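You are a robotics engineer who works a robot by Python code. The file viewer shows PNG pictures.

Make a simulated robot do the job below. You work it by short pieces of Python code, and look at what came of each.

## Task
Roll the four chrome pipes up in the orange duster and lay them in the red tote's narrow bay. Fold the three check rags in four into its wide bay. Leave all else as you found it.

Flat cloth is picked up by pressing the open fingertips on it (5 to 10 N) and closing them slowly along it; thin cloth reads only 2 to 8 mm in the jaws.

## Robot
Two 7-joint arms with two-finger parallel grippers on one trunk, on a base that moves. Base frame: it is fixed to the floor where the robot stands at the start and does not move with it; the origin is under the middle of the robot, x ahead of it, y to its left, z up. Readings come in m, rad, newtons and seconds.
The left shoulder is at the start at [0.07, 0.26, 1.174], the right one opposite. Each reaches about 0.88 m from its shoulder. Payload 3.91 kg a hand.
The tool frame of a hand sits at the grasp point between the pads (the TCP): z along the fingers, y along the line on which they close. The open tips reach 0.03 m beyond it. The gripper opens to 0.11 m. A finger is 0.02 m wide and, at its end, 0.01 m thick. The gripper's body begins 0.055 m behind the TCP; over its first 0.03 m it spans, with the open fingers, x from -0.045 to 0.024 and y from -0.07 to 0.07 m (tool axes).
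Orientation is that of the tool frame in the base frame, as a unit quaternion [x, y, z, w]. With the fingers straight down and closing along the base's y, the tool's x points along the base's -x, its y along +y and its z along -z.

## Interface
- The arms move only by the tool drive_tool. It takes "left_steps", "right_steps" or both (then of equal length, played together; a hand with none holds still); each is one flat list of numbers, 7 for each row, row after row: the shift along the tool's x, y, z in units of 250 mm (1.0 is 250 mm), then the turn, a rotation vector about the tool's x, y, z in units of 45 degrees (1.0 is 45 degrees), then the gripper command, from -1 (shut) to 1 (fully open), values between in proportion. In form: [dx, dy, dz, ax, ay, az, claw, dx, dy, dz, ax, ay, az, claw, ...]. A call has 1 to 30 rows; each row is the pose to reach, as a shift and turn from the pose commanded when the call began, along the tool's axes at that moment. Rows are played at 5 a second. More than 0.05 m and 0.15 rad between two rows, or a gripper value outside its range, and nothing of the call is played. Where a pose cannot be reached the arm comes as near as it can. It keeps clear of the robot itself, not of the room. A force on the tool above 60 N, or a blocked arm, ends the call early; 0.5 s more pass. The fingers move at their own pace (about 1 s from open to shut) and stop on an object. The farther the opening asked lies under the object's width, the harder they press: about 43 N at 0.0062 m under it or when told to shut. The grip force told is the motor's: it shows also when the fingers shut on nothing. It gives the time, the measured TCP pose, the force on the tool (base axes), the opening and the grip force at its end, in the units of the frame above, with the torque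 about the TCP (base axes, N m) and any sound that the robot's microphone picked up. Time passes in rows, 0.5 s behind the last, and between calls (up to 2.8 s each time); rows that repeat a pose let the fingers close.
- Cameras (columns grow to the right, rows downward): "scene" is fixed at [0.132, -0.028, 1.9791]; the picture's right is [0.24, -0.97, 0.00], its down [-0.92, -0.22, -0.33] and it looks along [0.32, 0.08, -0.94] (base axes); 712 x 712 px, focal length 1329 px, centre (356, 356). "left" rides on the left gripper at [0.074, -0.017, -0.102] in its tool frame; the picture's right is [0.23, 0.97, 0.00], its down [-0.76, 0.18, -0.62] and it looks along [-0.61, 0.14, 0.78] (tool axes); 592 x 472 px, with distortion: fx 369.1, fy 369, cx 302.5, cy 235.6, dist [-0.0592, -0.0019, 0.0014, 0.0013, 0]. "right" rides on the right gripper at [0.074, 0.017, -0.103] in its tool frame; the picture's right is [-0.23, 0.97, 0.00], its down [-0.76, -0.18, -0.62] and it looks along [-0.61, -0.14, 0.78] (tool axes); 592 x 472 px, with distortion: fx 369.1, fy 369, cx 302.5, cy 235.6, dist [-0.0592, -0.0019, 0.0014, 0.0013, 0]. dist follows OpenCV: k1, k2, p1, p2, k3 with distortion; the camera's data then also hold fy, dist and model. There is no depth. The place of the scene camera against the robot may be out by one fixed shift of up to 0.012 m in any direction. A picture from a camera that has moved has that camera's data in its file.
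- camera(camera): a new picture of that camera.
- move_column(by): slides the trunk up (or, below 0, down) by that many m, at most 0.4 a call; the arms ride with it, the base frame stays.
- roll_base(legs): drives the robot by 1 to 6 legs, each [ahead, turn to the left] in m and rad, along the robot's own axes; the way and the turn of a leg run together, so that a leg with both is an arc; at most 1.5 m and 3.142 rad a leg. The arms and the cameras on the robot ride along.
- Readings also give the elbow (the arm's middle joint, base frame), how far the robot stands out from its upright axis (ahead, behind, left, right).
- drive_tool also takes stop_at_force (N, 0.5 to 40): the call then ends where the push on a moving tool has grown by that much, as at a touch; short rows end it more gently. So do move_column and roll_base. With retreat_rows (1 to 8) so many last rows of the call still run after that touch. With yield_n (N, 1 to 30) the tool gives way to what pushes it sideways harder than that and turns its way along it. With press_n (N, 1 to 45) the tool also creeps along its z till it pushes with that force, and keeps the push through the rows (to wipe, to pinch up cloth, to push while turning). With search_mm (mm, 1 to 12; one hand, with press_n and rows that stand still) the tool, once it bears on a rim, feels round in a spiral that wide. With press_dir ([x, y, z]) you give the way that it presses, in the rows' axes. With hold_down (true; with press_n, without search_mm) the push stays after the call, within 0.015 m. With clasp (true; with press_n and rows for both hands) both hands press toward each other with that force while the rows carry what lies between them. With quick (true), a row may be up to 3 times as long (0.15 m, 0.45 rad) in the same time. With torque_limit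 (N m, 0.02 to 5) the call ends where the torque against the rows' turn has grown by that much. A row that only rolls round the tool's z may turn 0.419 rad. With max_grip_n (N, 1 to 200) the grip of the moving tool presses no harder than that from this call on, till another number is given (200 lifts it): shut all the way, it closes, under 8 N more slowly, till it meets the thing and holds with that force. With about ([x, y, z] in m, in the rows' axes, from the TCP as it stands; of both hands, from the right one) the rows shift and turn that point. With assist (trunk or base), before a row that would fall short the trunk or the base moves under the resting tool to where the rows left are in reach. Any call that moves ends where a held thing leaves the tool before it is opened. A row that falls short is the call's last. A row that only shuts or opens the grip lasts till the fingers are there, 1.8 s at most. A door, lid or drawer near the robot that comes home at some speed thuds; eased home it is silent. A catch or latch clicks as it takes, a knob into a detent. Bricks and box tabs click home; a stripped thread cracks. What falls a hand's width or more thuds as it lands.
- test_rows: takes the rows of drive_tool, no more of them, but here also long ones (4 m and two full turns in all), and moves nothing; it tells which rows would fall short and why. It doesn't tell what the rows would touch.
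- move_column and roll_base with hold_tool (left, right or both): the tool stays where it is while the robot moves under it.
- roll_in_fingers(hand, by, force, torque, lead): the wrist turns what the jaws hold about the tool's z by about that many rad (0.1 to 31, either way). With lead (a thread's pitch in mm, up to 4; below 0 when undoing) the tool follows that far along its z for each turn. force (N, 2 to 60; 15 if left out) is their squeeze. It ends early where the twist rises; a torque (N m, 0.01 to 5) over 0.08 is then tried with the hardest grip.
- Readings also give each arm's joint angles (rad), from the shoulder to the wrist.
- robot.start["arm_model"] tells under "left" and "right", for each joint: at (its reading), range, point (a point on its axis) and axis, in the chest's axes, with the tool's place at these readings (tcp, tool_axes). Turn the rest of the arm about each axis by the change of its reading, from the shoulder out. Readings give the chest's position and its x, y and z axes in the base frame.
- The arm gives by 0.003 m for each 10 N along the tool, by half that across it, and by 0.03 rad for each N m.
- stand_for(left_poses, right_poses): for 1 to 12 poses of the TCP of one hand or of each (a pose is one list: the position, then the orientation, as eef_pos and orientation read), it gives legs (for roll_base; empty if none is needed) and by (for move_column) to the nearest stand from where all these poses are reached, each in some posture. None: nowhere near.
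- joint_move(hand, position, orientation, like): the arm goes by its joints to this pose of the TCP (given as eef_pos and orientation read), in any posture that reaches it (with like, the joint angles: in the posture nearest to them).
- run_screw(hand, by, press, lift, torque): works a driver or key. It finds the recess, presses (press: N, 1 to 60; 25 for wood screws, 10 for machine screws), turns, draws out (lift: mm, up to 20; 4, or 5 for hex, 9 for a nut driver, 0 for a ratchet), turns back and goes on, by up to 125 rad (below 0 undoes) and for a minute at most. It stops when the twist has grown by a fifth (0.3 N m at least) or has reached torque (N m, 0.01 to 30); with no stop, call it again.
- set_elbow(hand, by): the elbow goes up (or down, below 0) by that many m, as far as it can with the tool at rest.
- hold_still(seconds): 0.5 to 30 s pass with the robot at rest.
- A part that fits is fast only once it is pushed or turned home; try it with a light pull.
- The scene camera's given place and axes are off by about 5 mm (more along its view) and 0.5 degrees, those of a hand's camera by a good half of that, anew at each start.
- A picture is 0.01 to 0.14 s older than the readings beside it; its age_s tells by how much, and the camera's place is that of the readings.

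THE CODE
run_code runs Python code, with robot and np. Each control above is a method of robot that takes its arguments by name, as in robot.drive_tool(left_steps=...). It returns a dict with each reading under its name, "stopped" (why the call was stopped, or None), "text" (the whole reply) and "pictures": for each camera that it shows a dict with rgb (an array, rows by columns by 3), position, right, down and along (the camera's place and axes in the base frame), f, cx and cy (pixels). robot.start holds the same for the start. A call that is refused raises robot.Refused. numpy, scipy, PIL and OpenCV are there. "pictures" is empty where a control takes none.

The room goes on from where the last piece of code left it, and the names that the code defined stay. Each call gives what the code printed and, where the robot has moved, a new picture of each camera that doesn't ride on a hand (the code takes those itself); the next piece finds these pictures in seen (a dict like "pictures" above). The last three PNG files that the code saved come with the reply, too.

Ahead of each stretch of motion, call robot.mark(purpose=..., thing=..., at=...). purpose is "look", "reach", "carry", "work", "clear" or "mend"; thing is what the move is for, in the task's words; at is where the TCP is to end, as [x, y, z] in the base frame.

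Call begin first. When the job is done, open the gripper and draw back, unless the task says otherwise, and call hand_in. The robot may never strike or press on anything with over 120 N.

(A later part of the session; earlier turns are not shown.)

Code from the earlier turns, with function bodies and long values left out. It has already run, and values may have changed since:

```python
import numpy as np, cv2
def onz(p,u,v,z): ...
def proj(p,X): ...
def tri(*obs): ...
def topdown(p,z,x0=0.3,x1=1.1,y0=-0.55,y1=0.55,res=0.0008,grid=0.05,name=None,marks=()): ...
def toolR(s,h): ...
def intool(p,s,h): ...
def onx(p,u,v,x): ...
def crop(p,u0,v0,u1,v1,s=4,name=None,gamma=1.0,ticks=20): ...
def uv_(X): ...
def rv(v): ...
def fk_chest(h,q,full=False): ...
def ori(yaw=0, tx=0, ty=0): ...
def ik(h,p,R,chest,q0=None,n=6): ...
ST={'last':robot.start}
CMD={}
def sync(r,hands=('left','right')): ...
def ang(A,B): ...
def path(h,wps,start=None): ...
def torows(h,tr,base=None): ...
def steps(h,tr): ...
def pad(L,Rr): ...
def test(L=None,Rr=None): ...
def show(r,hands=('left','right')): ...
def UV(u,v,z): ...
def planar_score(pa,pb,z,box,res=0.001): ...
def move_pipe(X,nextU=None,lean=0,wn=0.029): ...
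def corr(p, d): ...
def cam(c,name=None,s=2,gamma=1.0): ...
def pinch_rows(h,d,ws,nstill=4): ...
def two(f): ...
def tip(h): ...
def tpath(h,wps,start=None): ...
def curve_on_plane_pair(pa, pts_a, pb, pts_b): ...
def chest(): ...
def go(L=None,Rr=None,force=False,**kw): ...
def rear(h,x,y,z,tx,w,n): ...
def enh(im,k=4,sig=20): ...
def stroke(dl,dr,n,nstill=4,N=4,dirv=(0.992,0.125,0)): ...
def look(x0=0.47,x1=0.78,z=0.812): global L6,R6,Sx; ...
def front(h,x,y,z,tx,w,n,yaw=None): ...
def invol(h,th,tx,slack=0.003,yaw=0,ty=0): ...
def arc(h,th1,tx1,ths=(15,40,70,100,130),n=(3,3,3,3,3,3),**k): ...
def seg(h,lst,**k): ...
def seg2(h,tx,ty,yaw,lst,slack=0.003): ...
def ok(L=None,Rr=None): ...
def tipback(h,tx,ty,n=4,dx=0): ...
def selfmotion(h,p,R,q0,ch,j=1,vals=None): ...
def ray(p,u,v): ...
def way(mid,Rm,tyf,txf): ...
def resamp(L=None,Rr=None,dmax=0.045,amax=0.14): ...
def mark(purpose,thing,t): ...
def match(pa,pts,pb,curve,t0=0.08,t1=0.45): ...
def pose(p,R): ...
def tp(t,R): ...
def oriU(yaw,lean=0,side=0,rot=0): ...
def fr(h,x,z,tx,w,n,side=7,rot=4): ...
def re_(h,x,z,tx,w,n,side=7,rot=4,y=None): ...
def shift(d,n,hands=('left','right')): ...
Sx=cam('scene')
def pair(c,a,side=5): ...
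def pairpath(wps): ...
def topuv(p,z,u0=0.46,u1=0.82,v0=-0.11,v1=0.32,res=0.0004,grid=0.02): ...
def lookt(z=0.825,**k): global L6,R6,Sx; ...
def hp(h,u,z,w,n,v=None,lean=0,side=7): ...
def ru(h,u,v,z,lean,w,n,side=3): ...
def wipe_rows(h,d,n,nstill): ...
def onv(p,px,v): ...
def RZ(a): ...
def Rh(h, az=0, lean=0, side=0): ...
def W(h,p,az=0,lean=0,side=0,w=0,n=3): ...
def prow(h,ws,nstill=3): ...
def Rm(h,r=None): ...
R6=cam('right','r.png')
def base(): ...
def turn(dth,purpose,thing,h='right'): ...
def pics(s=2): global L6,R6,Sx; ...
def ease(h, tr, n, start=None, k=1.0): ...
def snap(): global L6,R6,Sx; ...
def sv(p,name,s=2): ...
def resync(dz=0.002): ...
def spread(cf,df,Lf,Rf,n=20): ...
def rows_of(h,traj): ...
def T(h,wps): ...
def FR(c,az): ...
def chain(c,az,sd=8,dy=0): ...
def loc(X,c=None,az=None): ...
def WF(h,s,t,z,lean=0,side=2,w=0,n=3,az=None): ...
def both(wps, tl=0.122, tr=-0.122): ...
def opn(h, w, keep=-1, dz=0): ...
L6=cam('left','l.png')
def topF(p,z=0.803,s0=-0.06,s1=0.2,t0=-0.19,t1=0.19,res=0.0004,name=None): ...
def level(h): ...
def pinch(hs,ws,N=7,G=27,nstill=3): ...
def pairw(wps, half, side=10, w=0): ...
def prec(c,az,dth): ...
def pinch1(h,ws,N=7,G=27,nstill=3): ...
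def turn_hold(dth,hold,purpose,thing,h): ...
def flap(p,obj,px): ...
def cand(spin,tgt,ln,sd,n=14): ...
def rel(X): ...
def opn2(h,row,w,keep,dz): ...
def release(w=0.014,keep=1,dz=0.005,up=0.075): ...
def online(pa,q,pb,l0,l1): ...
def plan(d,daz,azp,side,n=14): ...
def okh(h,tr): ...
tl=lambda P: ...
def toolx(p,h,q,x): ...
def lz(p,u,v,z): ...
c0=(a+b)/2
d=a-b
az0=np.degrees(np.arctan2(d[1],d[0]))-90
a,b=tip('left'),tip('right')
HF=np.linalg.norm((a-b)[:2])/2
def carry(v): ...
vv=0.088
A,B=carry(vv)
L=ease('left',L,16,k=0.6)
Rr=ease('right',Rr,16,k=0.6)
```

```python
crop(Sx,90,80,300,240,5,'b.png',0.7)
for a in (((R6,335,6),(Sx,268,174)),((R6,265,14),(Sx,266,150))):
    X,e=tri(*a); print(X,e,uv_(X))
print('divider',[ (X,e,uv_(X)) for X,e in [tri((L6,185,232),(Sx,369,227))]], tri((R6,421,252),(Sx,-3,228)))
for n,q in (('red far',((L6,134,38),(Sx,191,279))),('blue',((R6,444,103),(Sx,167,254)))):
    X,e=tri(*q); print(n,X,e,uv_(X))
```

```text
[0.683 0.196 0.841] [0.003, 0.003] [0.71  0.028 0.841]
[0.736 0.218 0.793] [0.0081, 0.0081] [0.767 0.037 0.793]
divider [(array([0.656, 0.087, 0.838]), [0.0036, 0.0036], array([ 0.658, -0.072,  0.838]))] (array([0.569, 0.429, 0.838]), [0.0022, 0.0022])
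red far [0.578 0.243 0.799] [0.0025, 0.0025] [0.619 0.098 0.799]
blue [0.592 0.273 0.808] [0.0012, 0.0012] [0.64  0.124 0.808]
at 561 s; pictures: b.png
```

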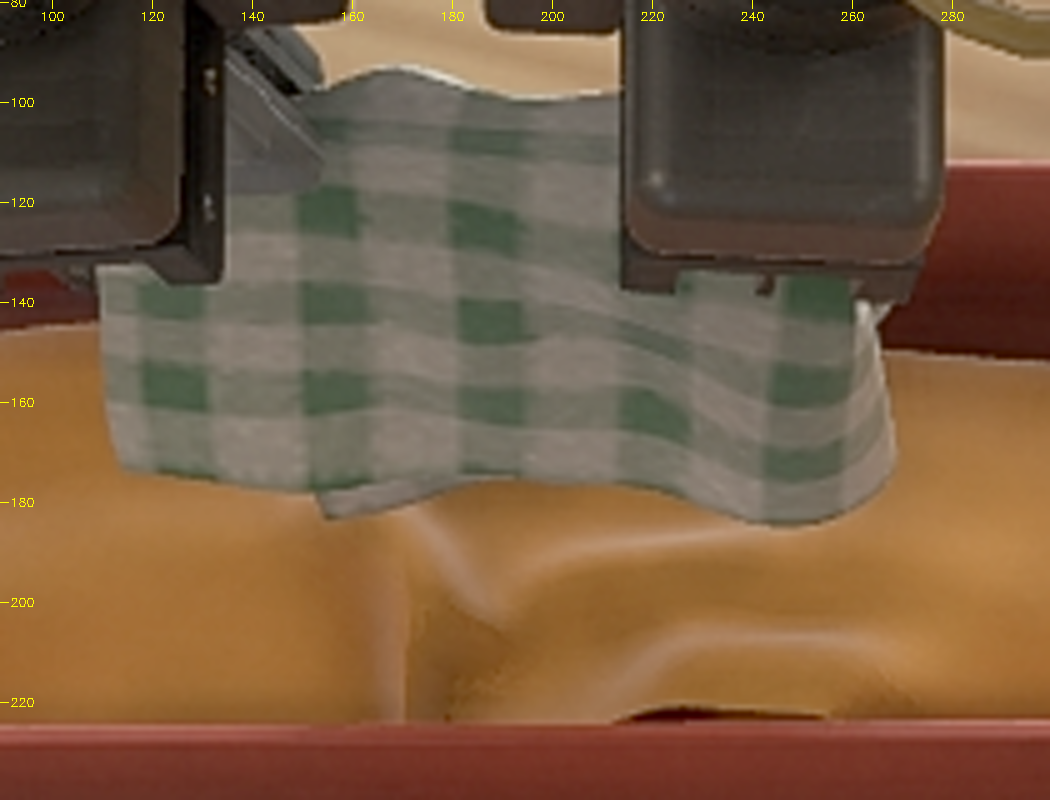

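```python
B=[(UV(0.70,vv,0.963),14.5,12,2),(UV(0.655,vv,0.951),14.5,12,3),(UV(0.61,vv,0.912),14.5,12,3),(UV(0.585,vv,0.882),14.5,11,2),(UV(0.56,vv,0.859),14.5,10,2),(UV(0.543,vv,0.846),14.5,9,2),(UV(0.53,vv,0.839),14.5,8,1)]
L,Rr=pairw(B,HF+0.001); L=ease('left',L,17,k=0.4); Rr=ease('right',Rr,17,k=0.4); print(steps('left',L),steps('right',Rr))
mark('carry','green check rag',L)
r=go(L,Rr)
snap(); crop(L6,100,0,500,300,3,'c.png',0.7); crop(R6,100,0,500,300,3,'a.png',0.7)
```

```text
(np.float64(0.0227), np.float64(0.011)) (np.float64(0.0227), np.float64(0.011))
t 565.2 stopped: None | ["left joints allow a turn about the tool's z of: [4.712, -1.222]", "right joints allow a turn about the tool's z of: [1.396, -4.712]"]
  left [0.479 0.254 0.867] err [ 0.     0.001 -0.001] 0.003 F [-0.4, -0.4, -0.8] w 0.0032 26.3 q [1.634, 0.714, -2.129, 2.389, -1.007, -0.499, 1.705]
  right [0.502 0.169 0.865] err [ 0.002  0.001 -0.004] 0.006 F [-0.5, 0.8, 0.2] w 0.0036 23.1 q [1.447, -0.283, -1.775, 1.564, -1.23, -0.272, 1.616]
at 565 s; pictures: scene, c.png, a.png
```

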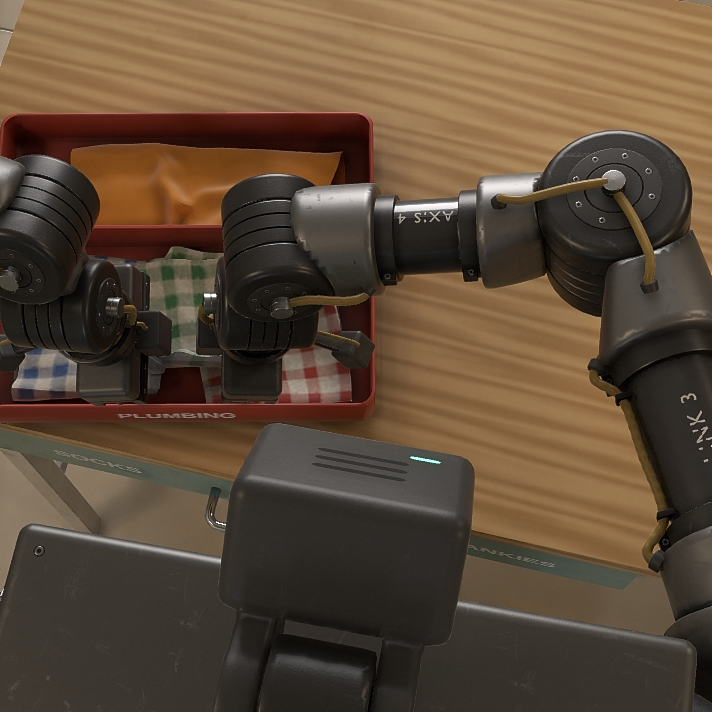

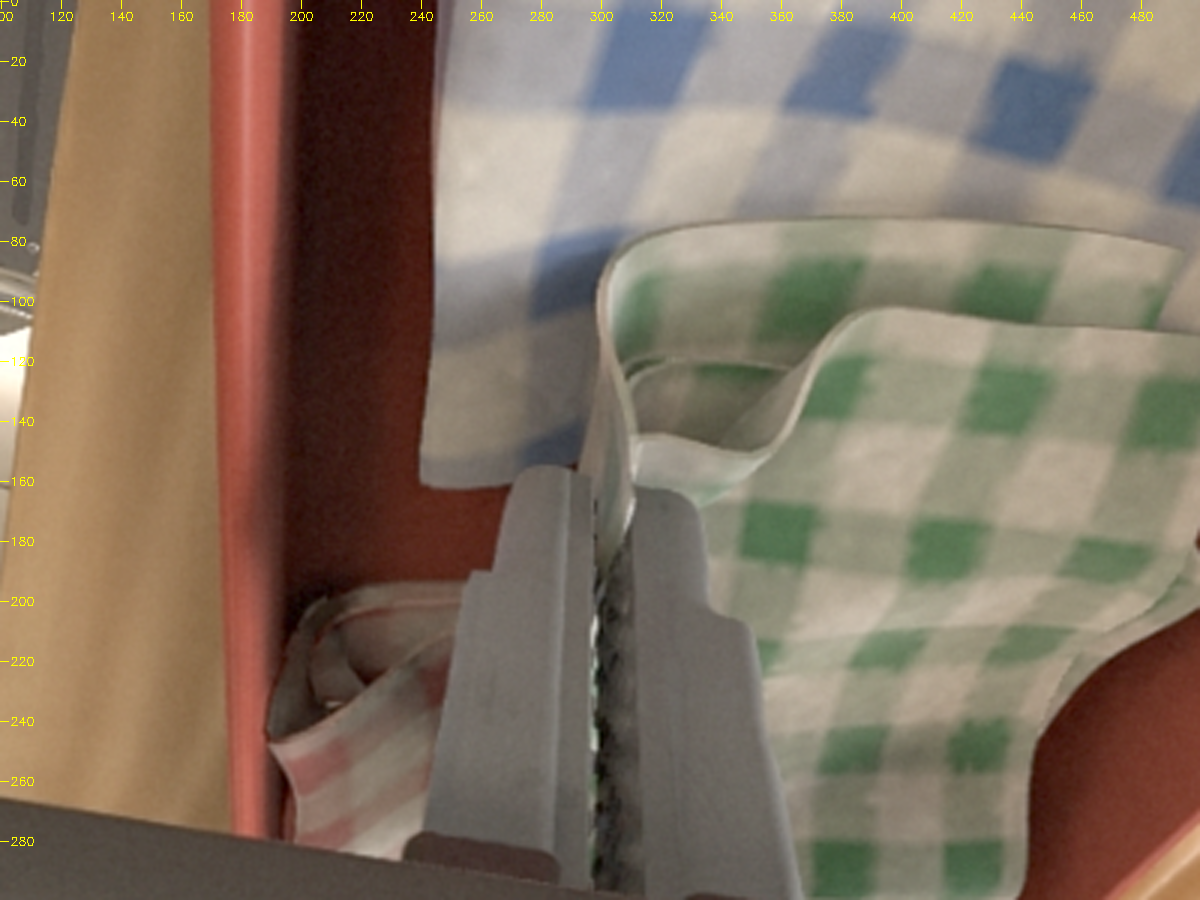

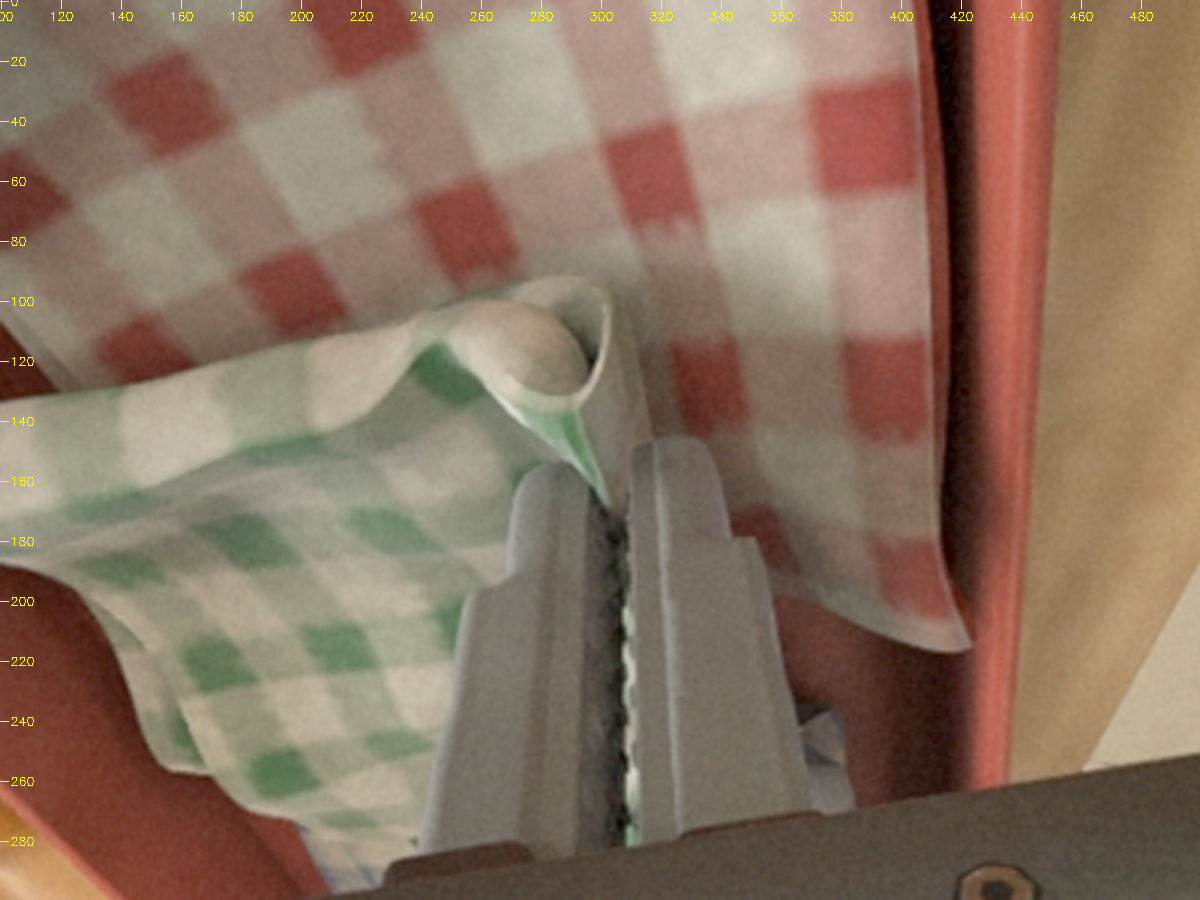

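```python
def uz(p,u,v,z):
    o,d=ray(p,u,v); return uv_(o+d*(z-o[2])/d[2]).round(3)
print('rim',uz(L6,192,100,0.85),uz(R6,423,120,0.85),'tips',uv_(tip('left')),uv_(tip('right')))
L,Rr=pairw([(UV(0.525,vv,0.834),14.5,6,1),(UV(0.522,vv,0.831),14.5,5,1)],HF+0.001)
for h,tr in (('left',L),('right',Rr)):
    o=opn2(h,tr[-1],0.013,1,0.003); p,R,_=o
    tr+= [o,o]+[(p+[0,0,0.085*x],R,0.013) for x in (0.12,0.35,0.68,1.0)]
print(ok(L,Rr)[1][:200], uv_(L[3][0]+0.03*L[3][1][:,2]))
```

```text
rim [0.486 0.163 0.85 ] [0.487 0.02  0.85 ] tips [0.529 0.127 0.839] [0.53  0.049 0.839]
every row is in reach [0.515 0.126 0.833]
at 565 s; pictures: scene
```

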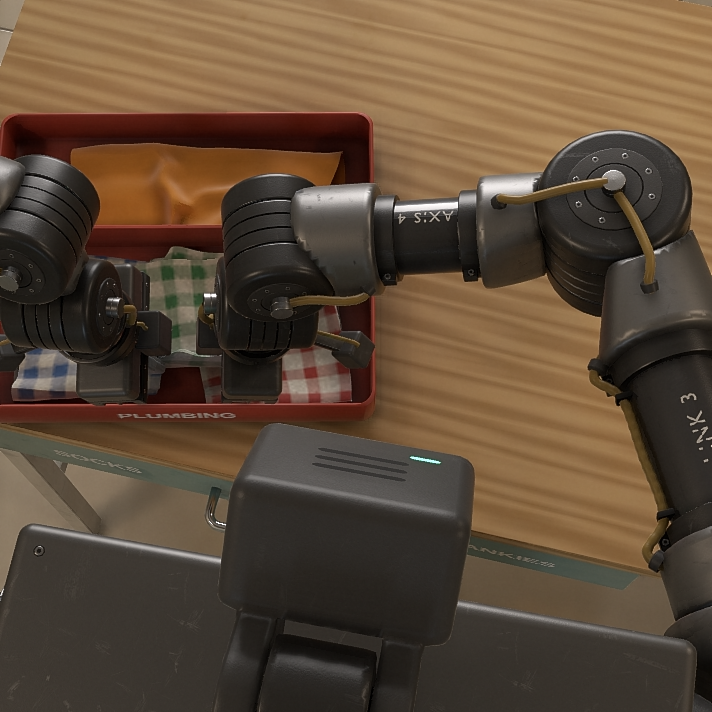

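```python
mark('clear','green check rag',L)
r=go(L,Rr)
snap(); crop(L6,100,0,592,300,2,'c.png',0.7); crop(R6,0,0,500,300,2,'a.png',0.7)
```

```text
t 568.4 stopped: None | ["left joints allow a turn about the tool's z of: [4.712, -1.047]", "right joints allow a turn about the tool's z of: [1.222, -3.142]"]
  left [0.466 0.249 0.947] err [-0.    -0.001 -0.001] 0.005 F [-0.9, 0.3, -0.9] w 0.0133 0.4 q [2.136, 0.511, -2.562, 2.513, -0.62, -0.312, 1.817]
  right [0.489 0.165 0.944] err [ 0.001 -0.001 -0.004] 0.004 F [0.0, 0.0, 0.5] w 0.0126 0.0 q [1.677, -0.283, -1.738, 1.689, -1.211, -0.047, 1.778]
at 569 s; pictures: scene, c.png, a.png
```

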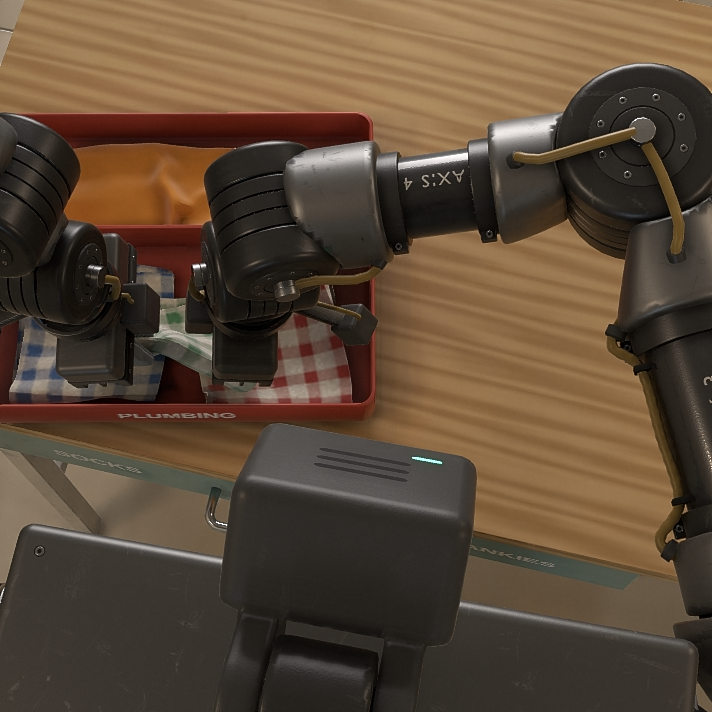

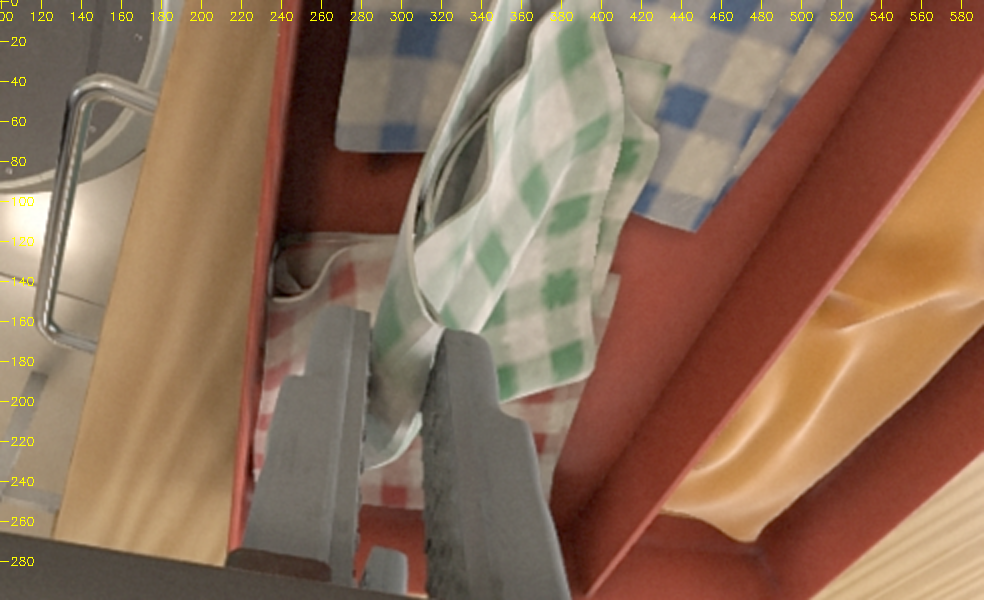

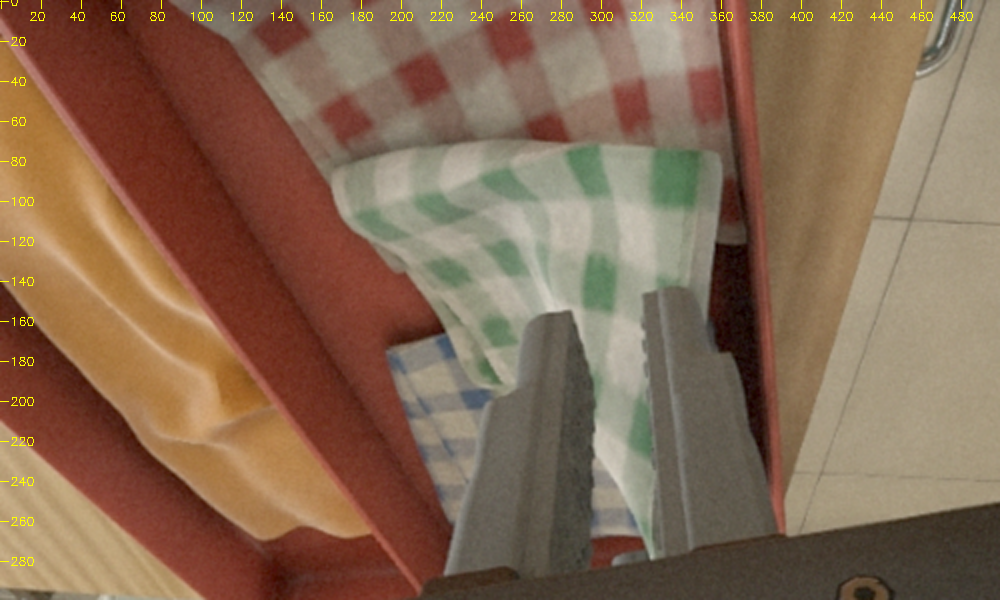

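```python
snap(); crop(L6,240,0,480,260,4,'c.png',0.7); crop(R6,140,40,400,300,4,'a.png',0.7); crop(Sx,0,230,380,420,3,'b.png',0.7)
print('L tail corners',[uz(L6,u,v,z) for u,v,z in ((433,33,0.815),(428,70,0.815),(408,135,0.808),(395,186,0.825))])
print('R',[uz(R6,u,v,z) for u,v,z in ((165,90,0.822),(358,76,0.825),(198,135,0.81),(245,193,0.82))])
print(uv_(tip('left')),uv_(tip('right')))
```

```text
L tail corners [array([0.587, 0.164, 0.815]), array([0.594, 0.143, 0.815]), array([0.607, 0.093, 0.808]), array([0.608, 0.058, 0.825])]
R [array([0.606, 0.042, 0.822]), array([0.49 , 0.055, 0.825]), array([0.605, 0.084, 0.81 ]), array([0.586, 0.135, 0.82 ])]
[0.515 0.126 0.918] [0.516 0.049 0.918]
at 569 s; pictures: c.png, a.png, b.png
```

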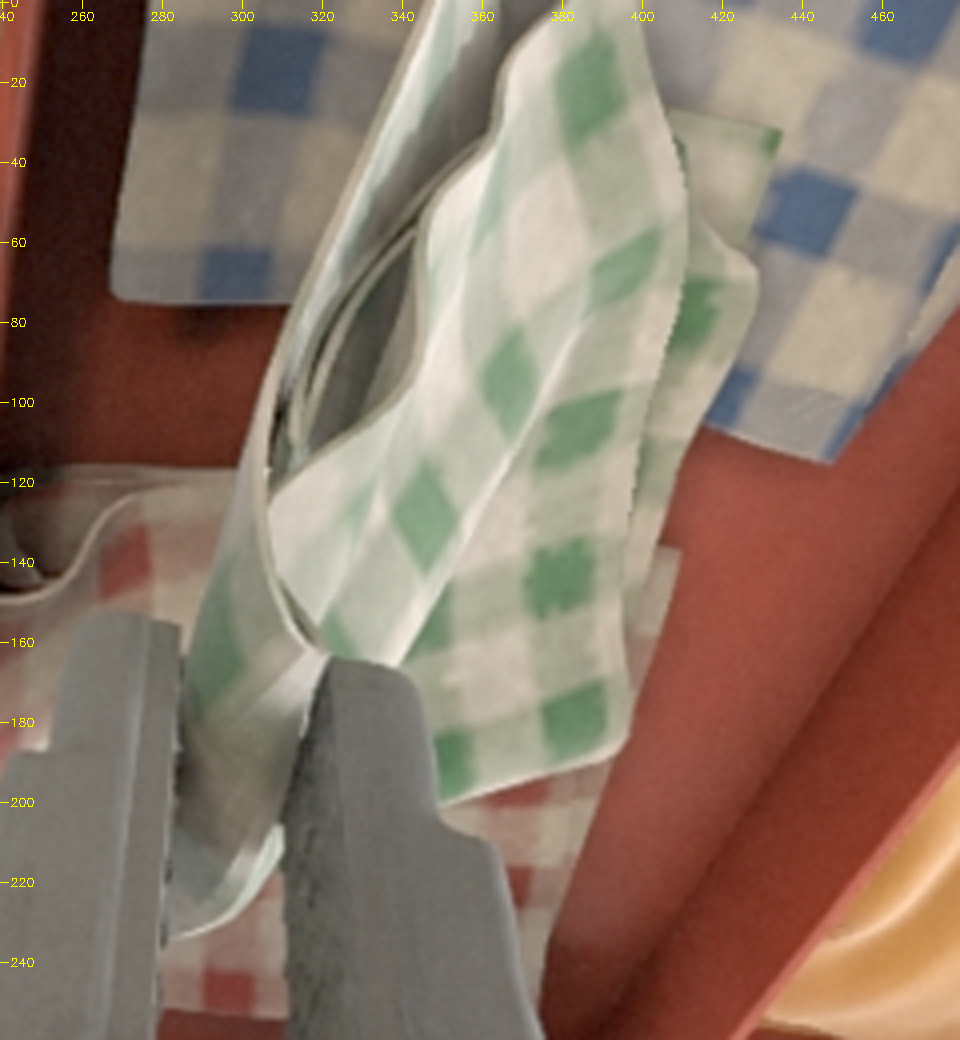

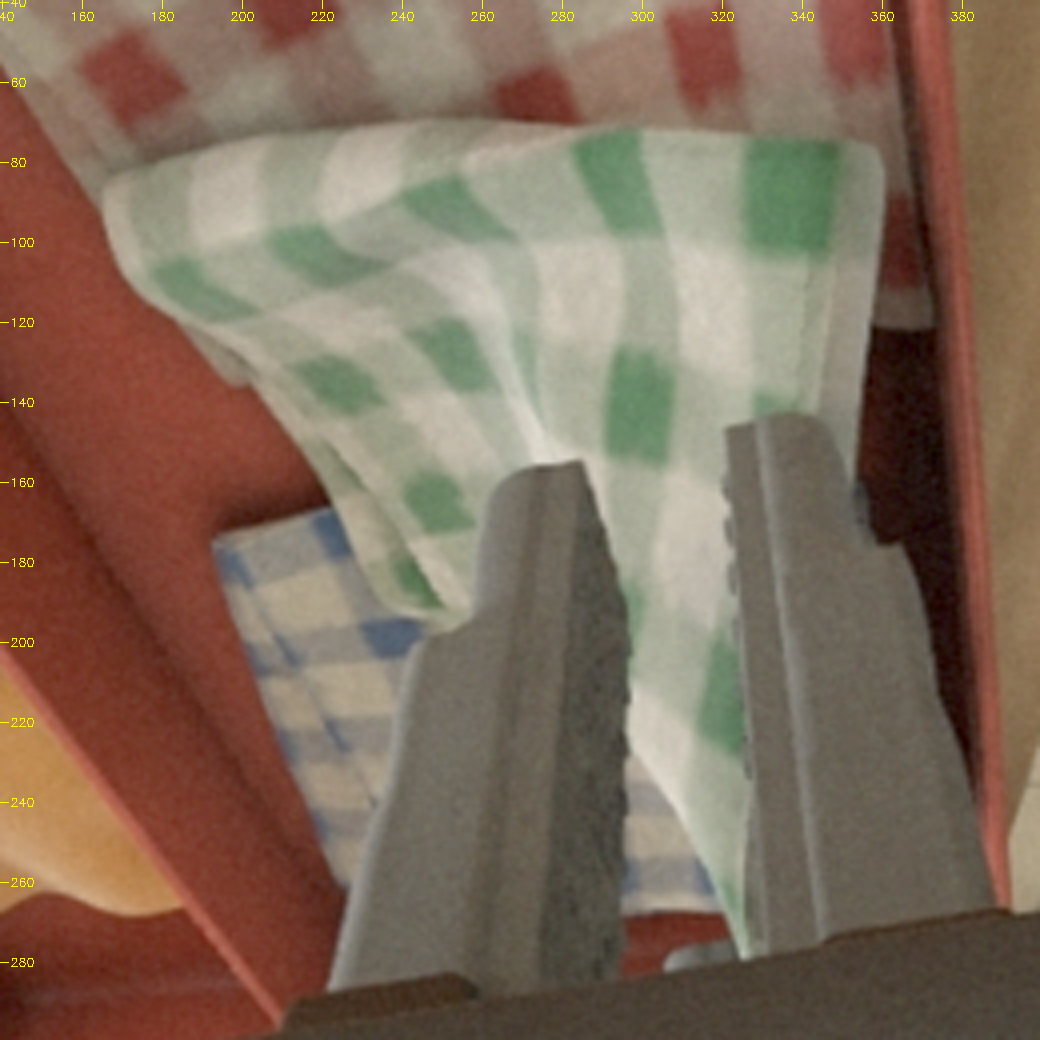

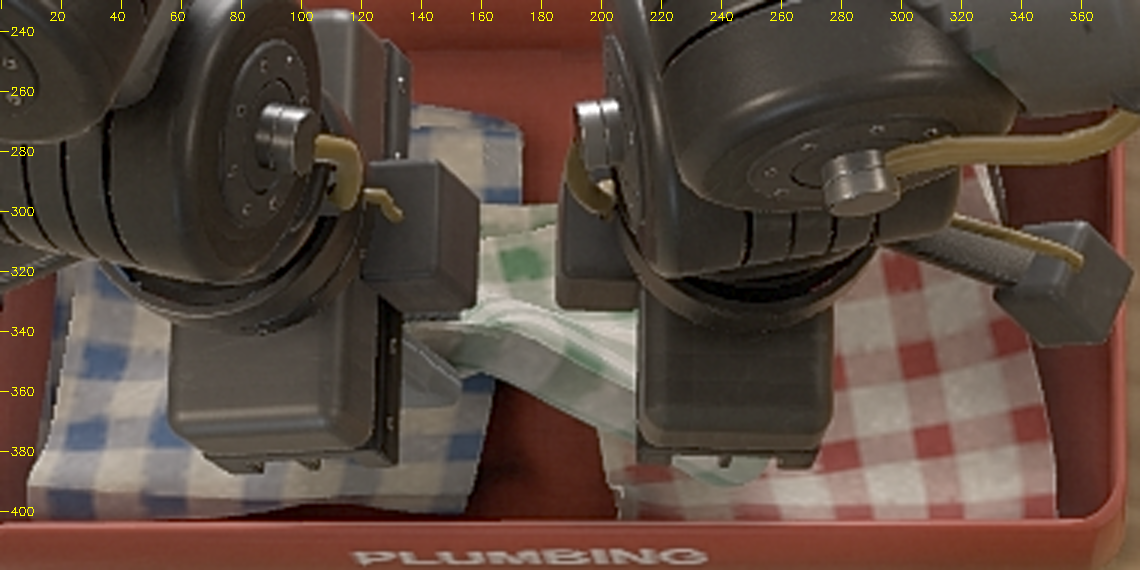

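```python
AT=14.5
p,R,w=CMD['left']; L0=[(p,R,0.0)]*2
L=L0+tpath('left',[W('left',UV(0.53,0.126,0.957),AT,6,8,0,3),W('left',UV(0.57,0.126,0.992),AT,8,4,0,3),W('left',UV(0.61,0.126,1.003),AT,8,0,0,4)],start=(p,R,0.0))
p,R,w=CMD['right']
Rr=[(p,R,w)]+tpath('right',[W('right',UV(0.53,0.036,0.965),AT,6,14,0.03,4),W('right',UV(0.57,0.028,1.005),AT,8,18,0.04,3),W('right',UV(0.61,0.026,1.015),AT,8,20,0.04,4)])
print(steps('left',L),steps('right',Rr),ok(L,Rr)[1][:400])
mark('mend','green check rag (stuck in the left fingers on release)',L)
r=go(L,Rr,max_grip_n=27)
snap(); crop(L6,160,0,480,300,3,'c.png',0.7); crop(R6,140,0,460,300,3,'a.png',0.7); crop(Sx,0,100,380,420,3,'b.png',0.7)
```

```text
(np.float64(0.0197), np.float64(0.029)) (np.float64(0.0217), np.float64(0.03)) every row is in reach
t 572.1 stopped: None | ["left joints allow a turn about the tool's z of: [4.712, -1.222]", "right joints allow a turn about the tool's z of: [1.571, -4.887]"]
  left [0.559 0.266 1.031] err [ 0.    -0.001 -0.001] 0.002 F [-0.8, 0.2, -0.8] w 0.0025 26.6 q [2.18, 0.559, -2.176, 2.239, -1.091, 0.112, 1.766]
  right [0.586 0.16  1.04 ] err [ 0.001 -0.    -0.003] 0.009 F [-0.1, 0.3, 0.1] w 0.0396 0.1 q [1.784, -0.091, -1.618, 1.569, -1.148, 0.098, 1.503]
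at 573 s; pictures: scene, c.png, a.png, b.png
```

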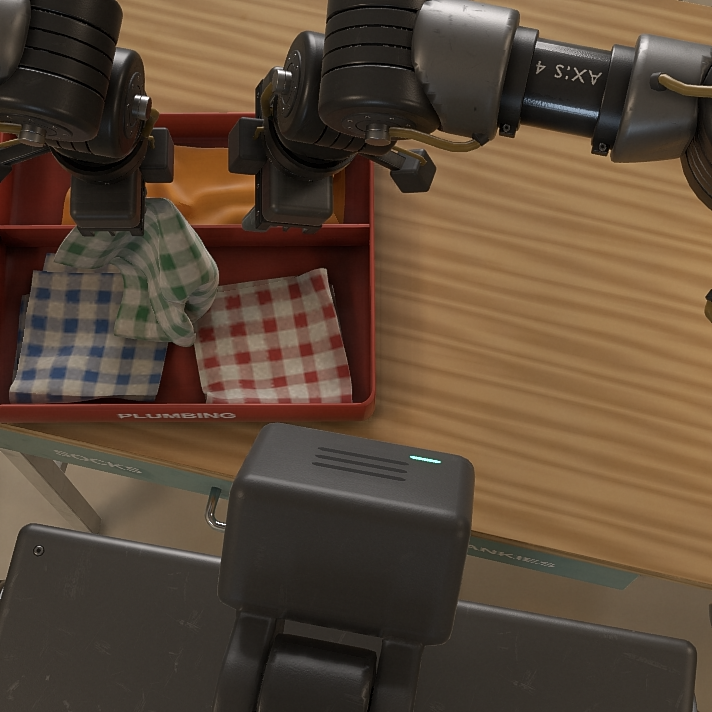

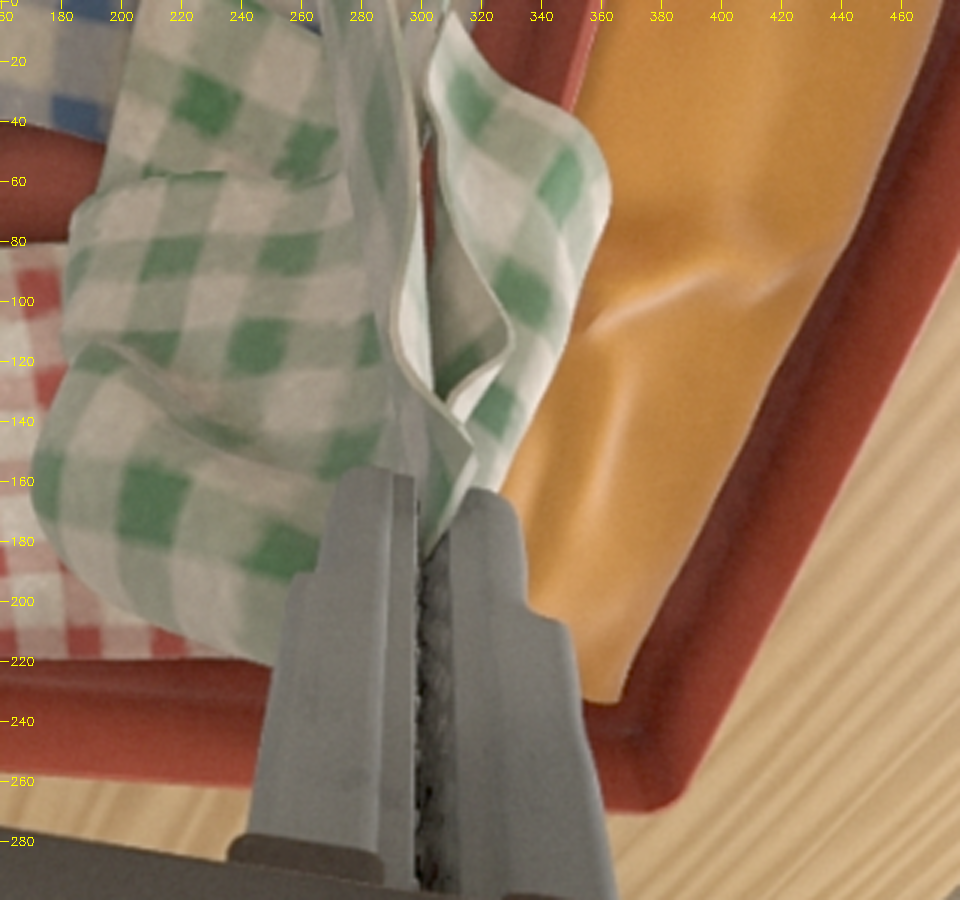

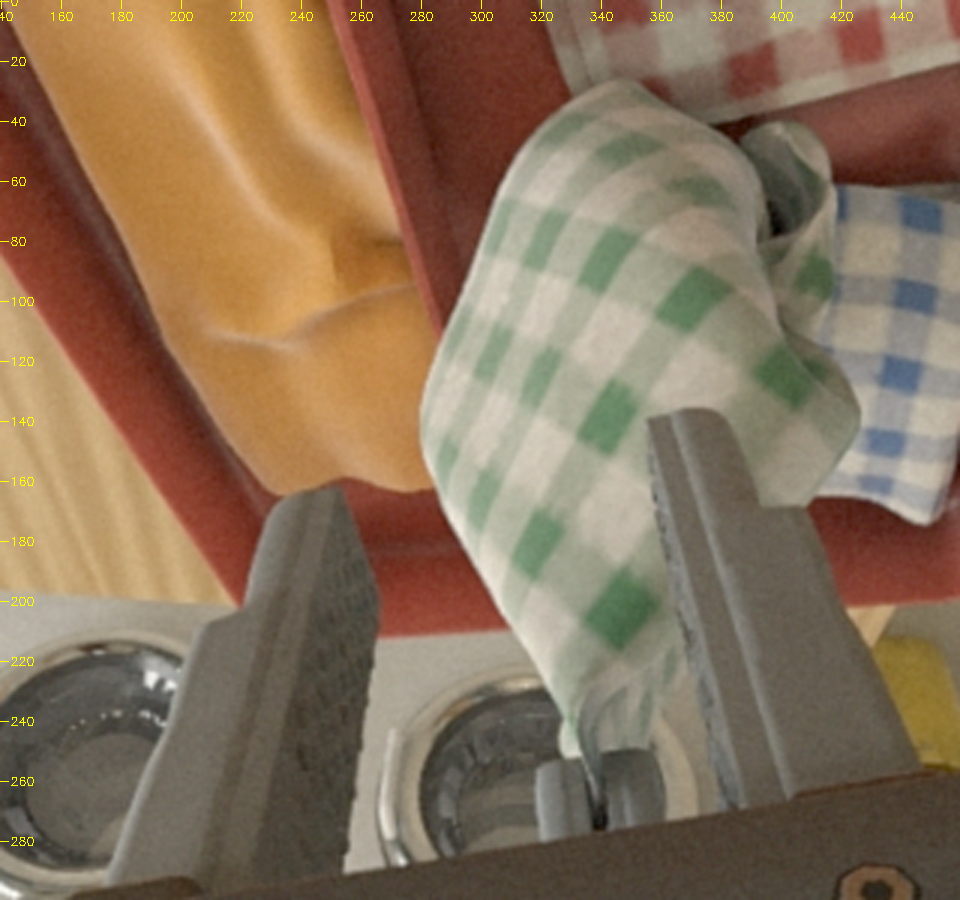

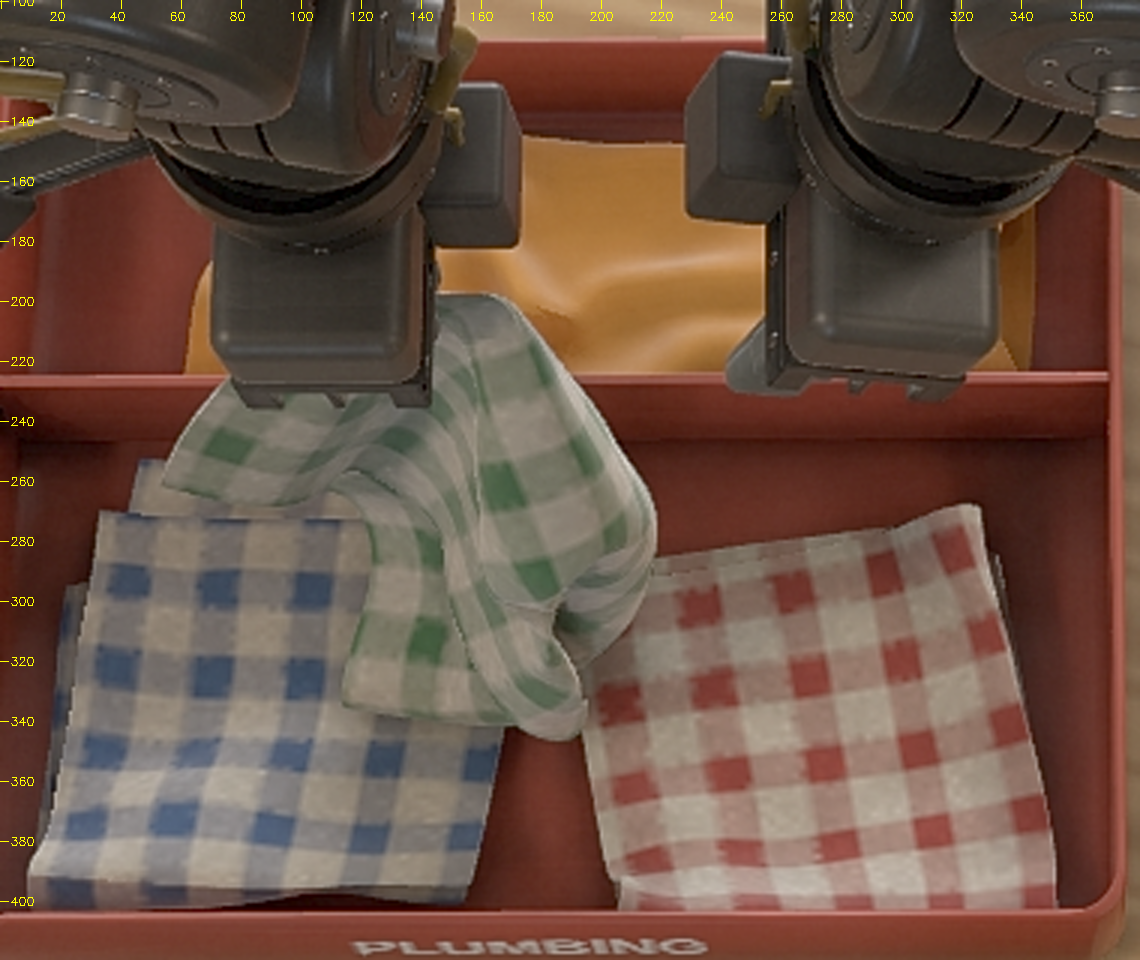

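```python
for azL,pe in ((100,(0.70,0.04,1.17)),(95,(0.70,0.04,1.17)),(90,(0.70,0.04,1.17))):
    L=tpath('left',[W('left',UV(0.60,0.126,1.08),AT,6,3,0,4),W('left',UV(0.61,0.11,1.16),AT+15,5,6,0,5),W('left',(0.63,0.15,1.18),60,4,10,0,7),W('left',pe,azL,3,14,0,8)])
    Rr=tpath('right',[W('right',(0.60,0.08,1.03),8,6,28,0.036,4),W('right',(0.60,-0.03,1.04),-2,4,42,0.034,5),W('right',(0.59,-0.11,1.05),-22,0,60,0.032,7),W('right',(0.59,-0.09,1.06),-45,0,72,0.03,8)])
    L=ease('left',L,26,k=0.5); Rr=ease('right',Rr,26,k=0.3)
    o_,txt=ok(L,Rr); print(azL,steps('left',L),steps('right',Rr),txt[:500])
    if o_: break
```

```text
100 (np.float64(0.0259), np.float64(0.108)) (np.float64(0.0243), np.float64(0.078)) right hand would fall short: row 21, 22, 23, 24, 25, 26 (row 21: joint 4 at its end (1 is at the shoulder); short by 0.004 m and 0.052 rad; the last pose is in reach with the trunk moved by 0.1 m; with assist the robot looks for a place from which the rows are in reach)
95 (np.float64(0.0259), np.float64(0.101)) (np.float64(0.0243), np.float64(0.078)) right hand would fall short: row 21, 22, 23, 24, 25, 26 (row 21: joint 4 at its end (1 is at the shoulder); short by 0.004 m and 0.052 rad; the last pose is in reach with the trunk moved by 0.1 m; with assist the robot looks for a place from which the rows are in reach)
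90 (np.float64(0.0259), np.float64(0.102)) (np.float64(0.0243), np.float64(0.078)) right hand would fall short: row 21, 22, 23, 24, 25, 26 (row 21: joint 4 at its end (1 is at the shoulder); short by 0.004 m and 0.052 rad; the last pose is in reach with the trunk moved by 0.1 m; with assist the robot looks for a place from which the rows are in reach)
at 573 s; pictures: scene
```

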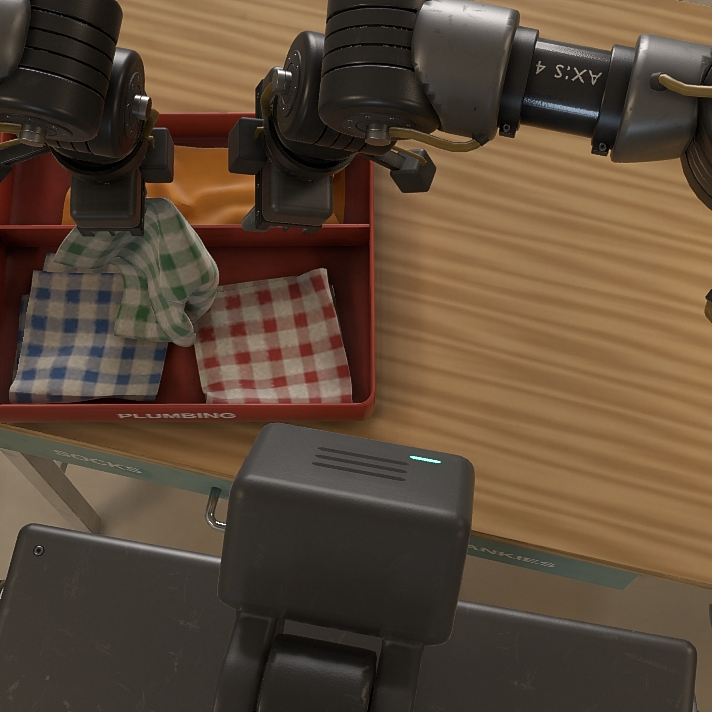

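```python
azL=100; pe=(0.70,0.04,1.17)
L=tpath('left',[W('left',UV(0.60,0.126,1.08),AT,6,3,0,4),W('left',UV(0.61,0.11,1.16),AT+15,5,6,0,5),W('left',(0.63,0.15,1.18),60,4,10,0,7),W('left',pe,azL,3,14,0,8)])
L=ease('left',L,24,k=0.5)
for pr_,az_ in (((0.61,-0.10,1.04),-30),((0.62,-0.11,1.04),-20),((0.62,-0.12,1.04),-10)):
    Rr=tpath('right',[W('right',(0.60,0.08,1.03),8,6,28,0.036,4),W('right',(0.61,-0.03,1.035),0,4,42,0.034,5),W('right',(0.615,-0.11,1.04),az_*0.5,0,60,0.032,7),W('right',pr_,az_,0,72,0.03,8)])
    Rr=ease('right',Rr,24,k=0.3)
    o_,txt=ok(L,Rr); print(pr_,steps('left',L),steps('right',Rr),txt[:300])
    if o_: break
mark('mend','green check rag (back to the table to fold again)',L)
r=go(L,Rr)
```

```text
(0.61, -0.1, 1.04) (np.float64(0.0281), np.float64(0.118)) (np.float64(0.0263), np.float64(0.075)) every row is in reach
t 578.8 stopped: None | ["left joints allow a turn about the tool's z of: [2.793, 0.0]", "right joints allow a turn about the tool's z of: [1.571, -4.189]"]
  left [0.694 0.036 1.197] err [ 0.001 -0.001 -0.002] 0.003 F [-1.0, 0.6, -1.3] w 0.0025 26.0 q [2.276, -0.141, -1.995, 1.244, -1.342, 0.578, 2.997]
  right [ 0.596 -0.124  1.046] err [-0.     0.001 -0.003] 0.006 F [-0.4, 0.0, 0.5] w 0.0306 0.1 q [1.089, 1.105, -1.381, 2.388, -0.211, -0.358, 1.33]
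at 579 s; pictures: scene
```

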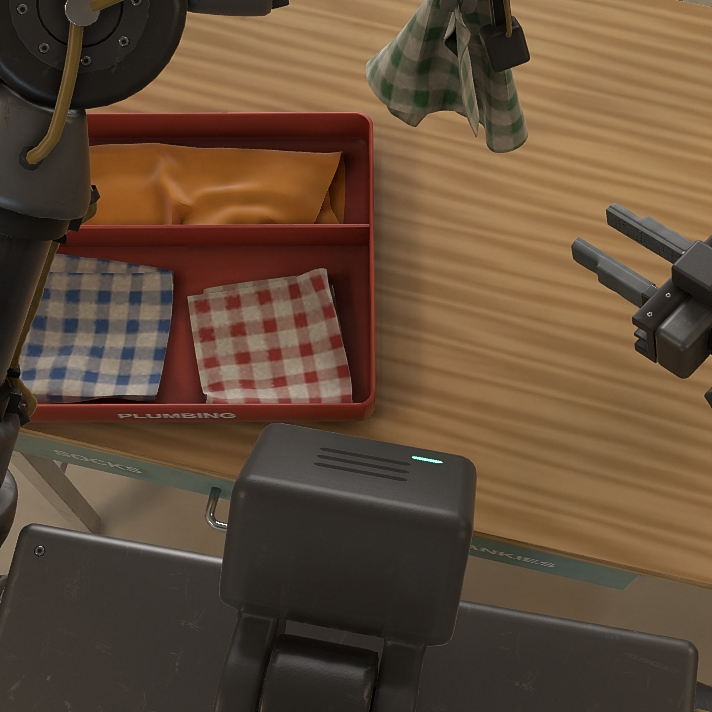

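```python
snap(); crop(L6,100,0,500,300,3,'c.png',0.7); crop(R6,0,0,592,330,2,'a.png',0.7); crop(Sx,320,0,600,240,4,'b.png',0.7)
```

```text
at 581 s; pictures: c.png, a.png, b.png
```

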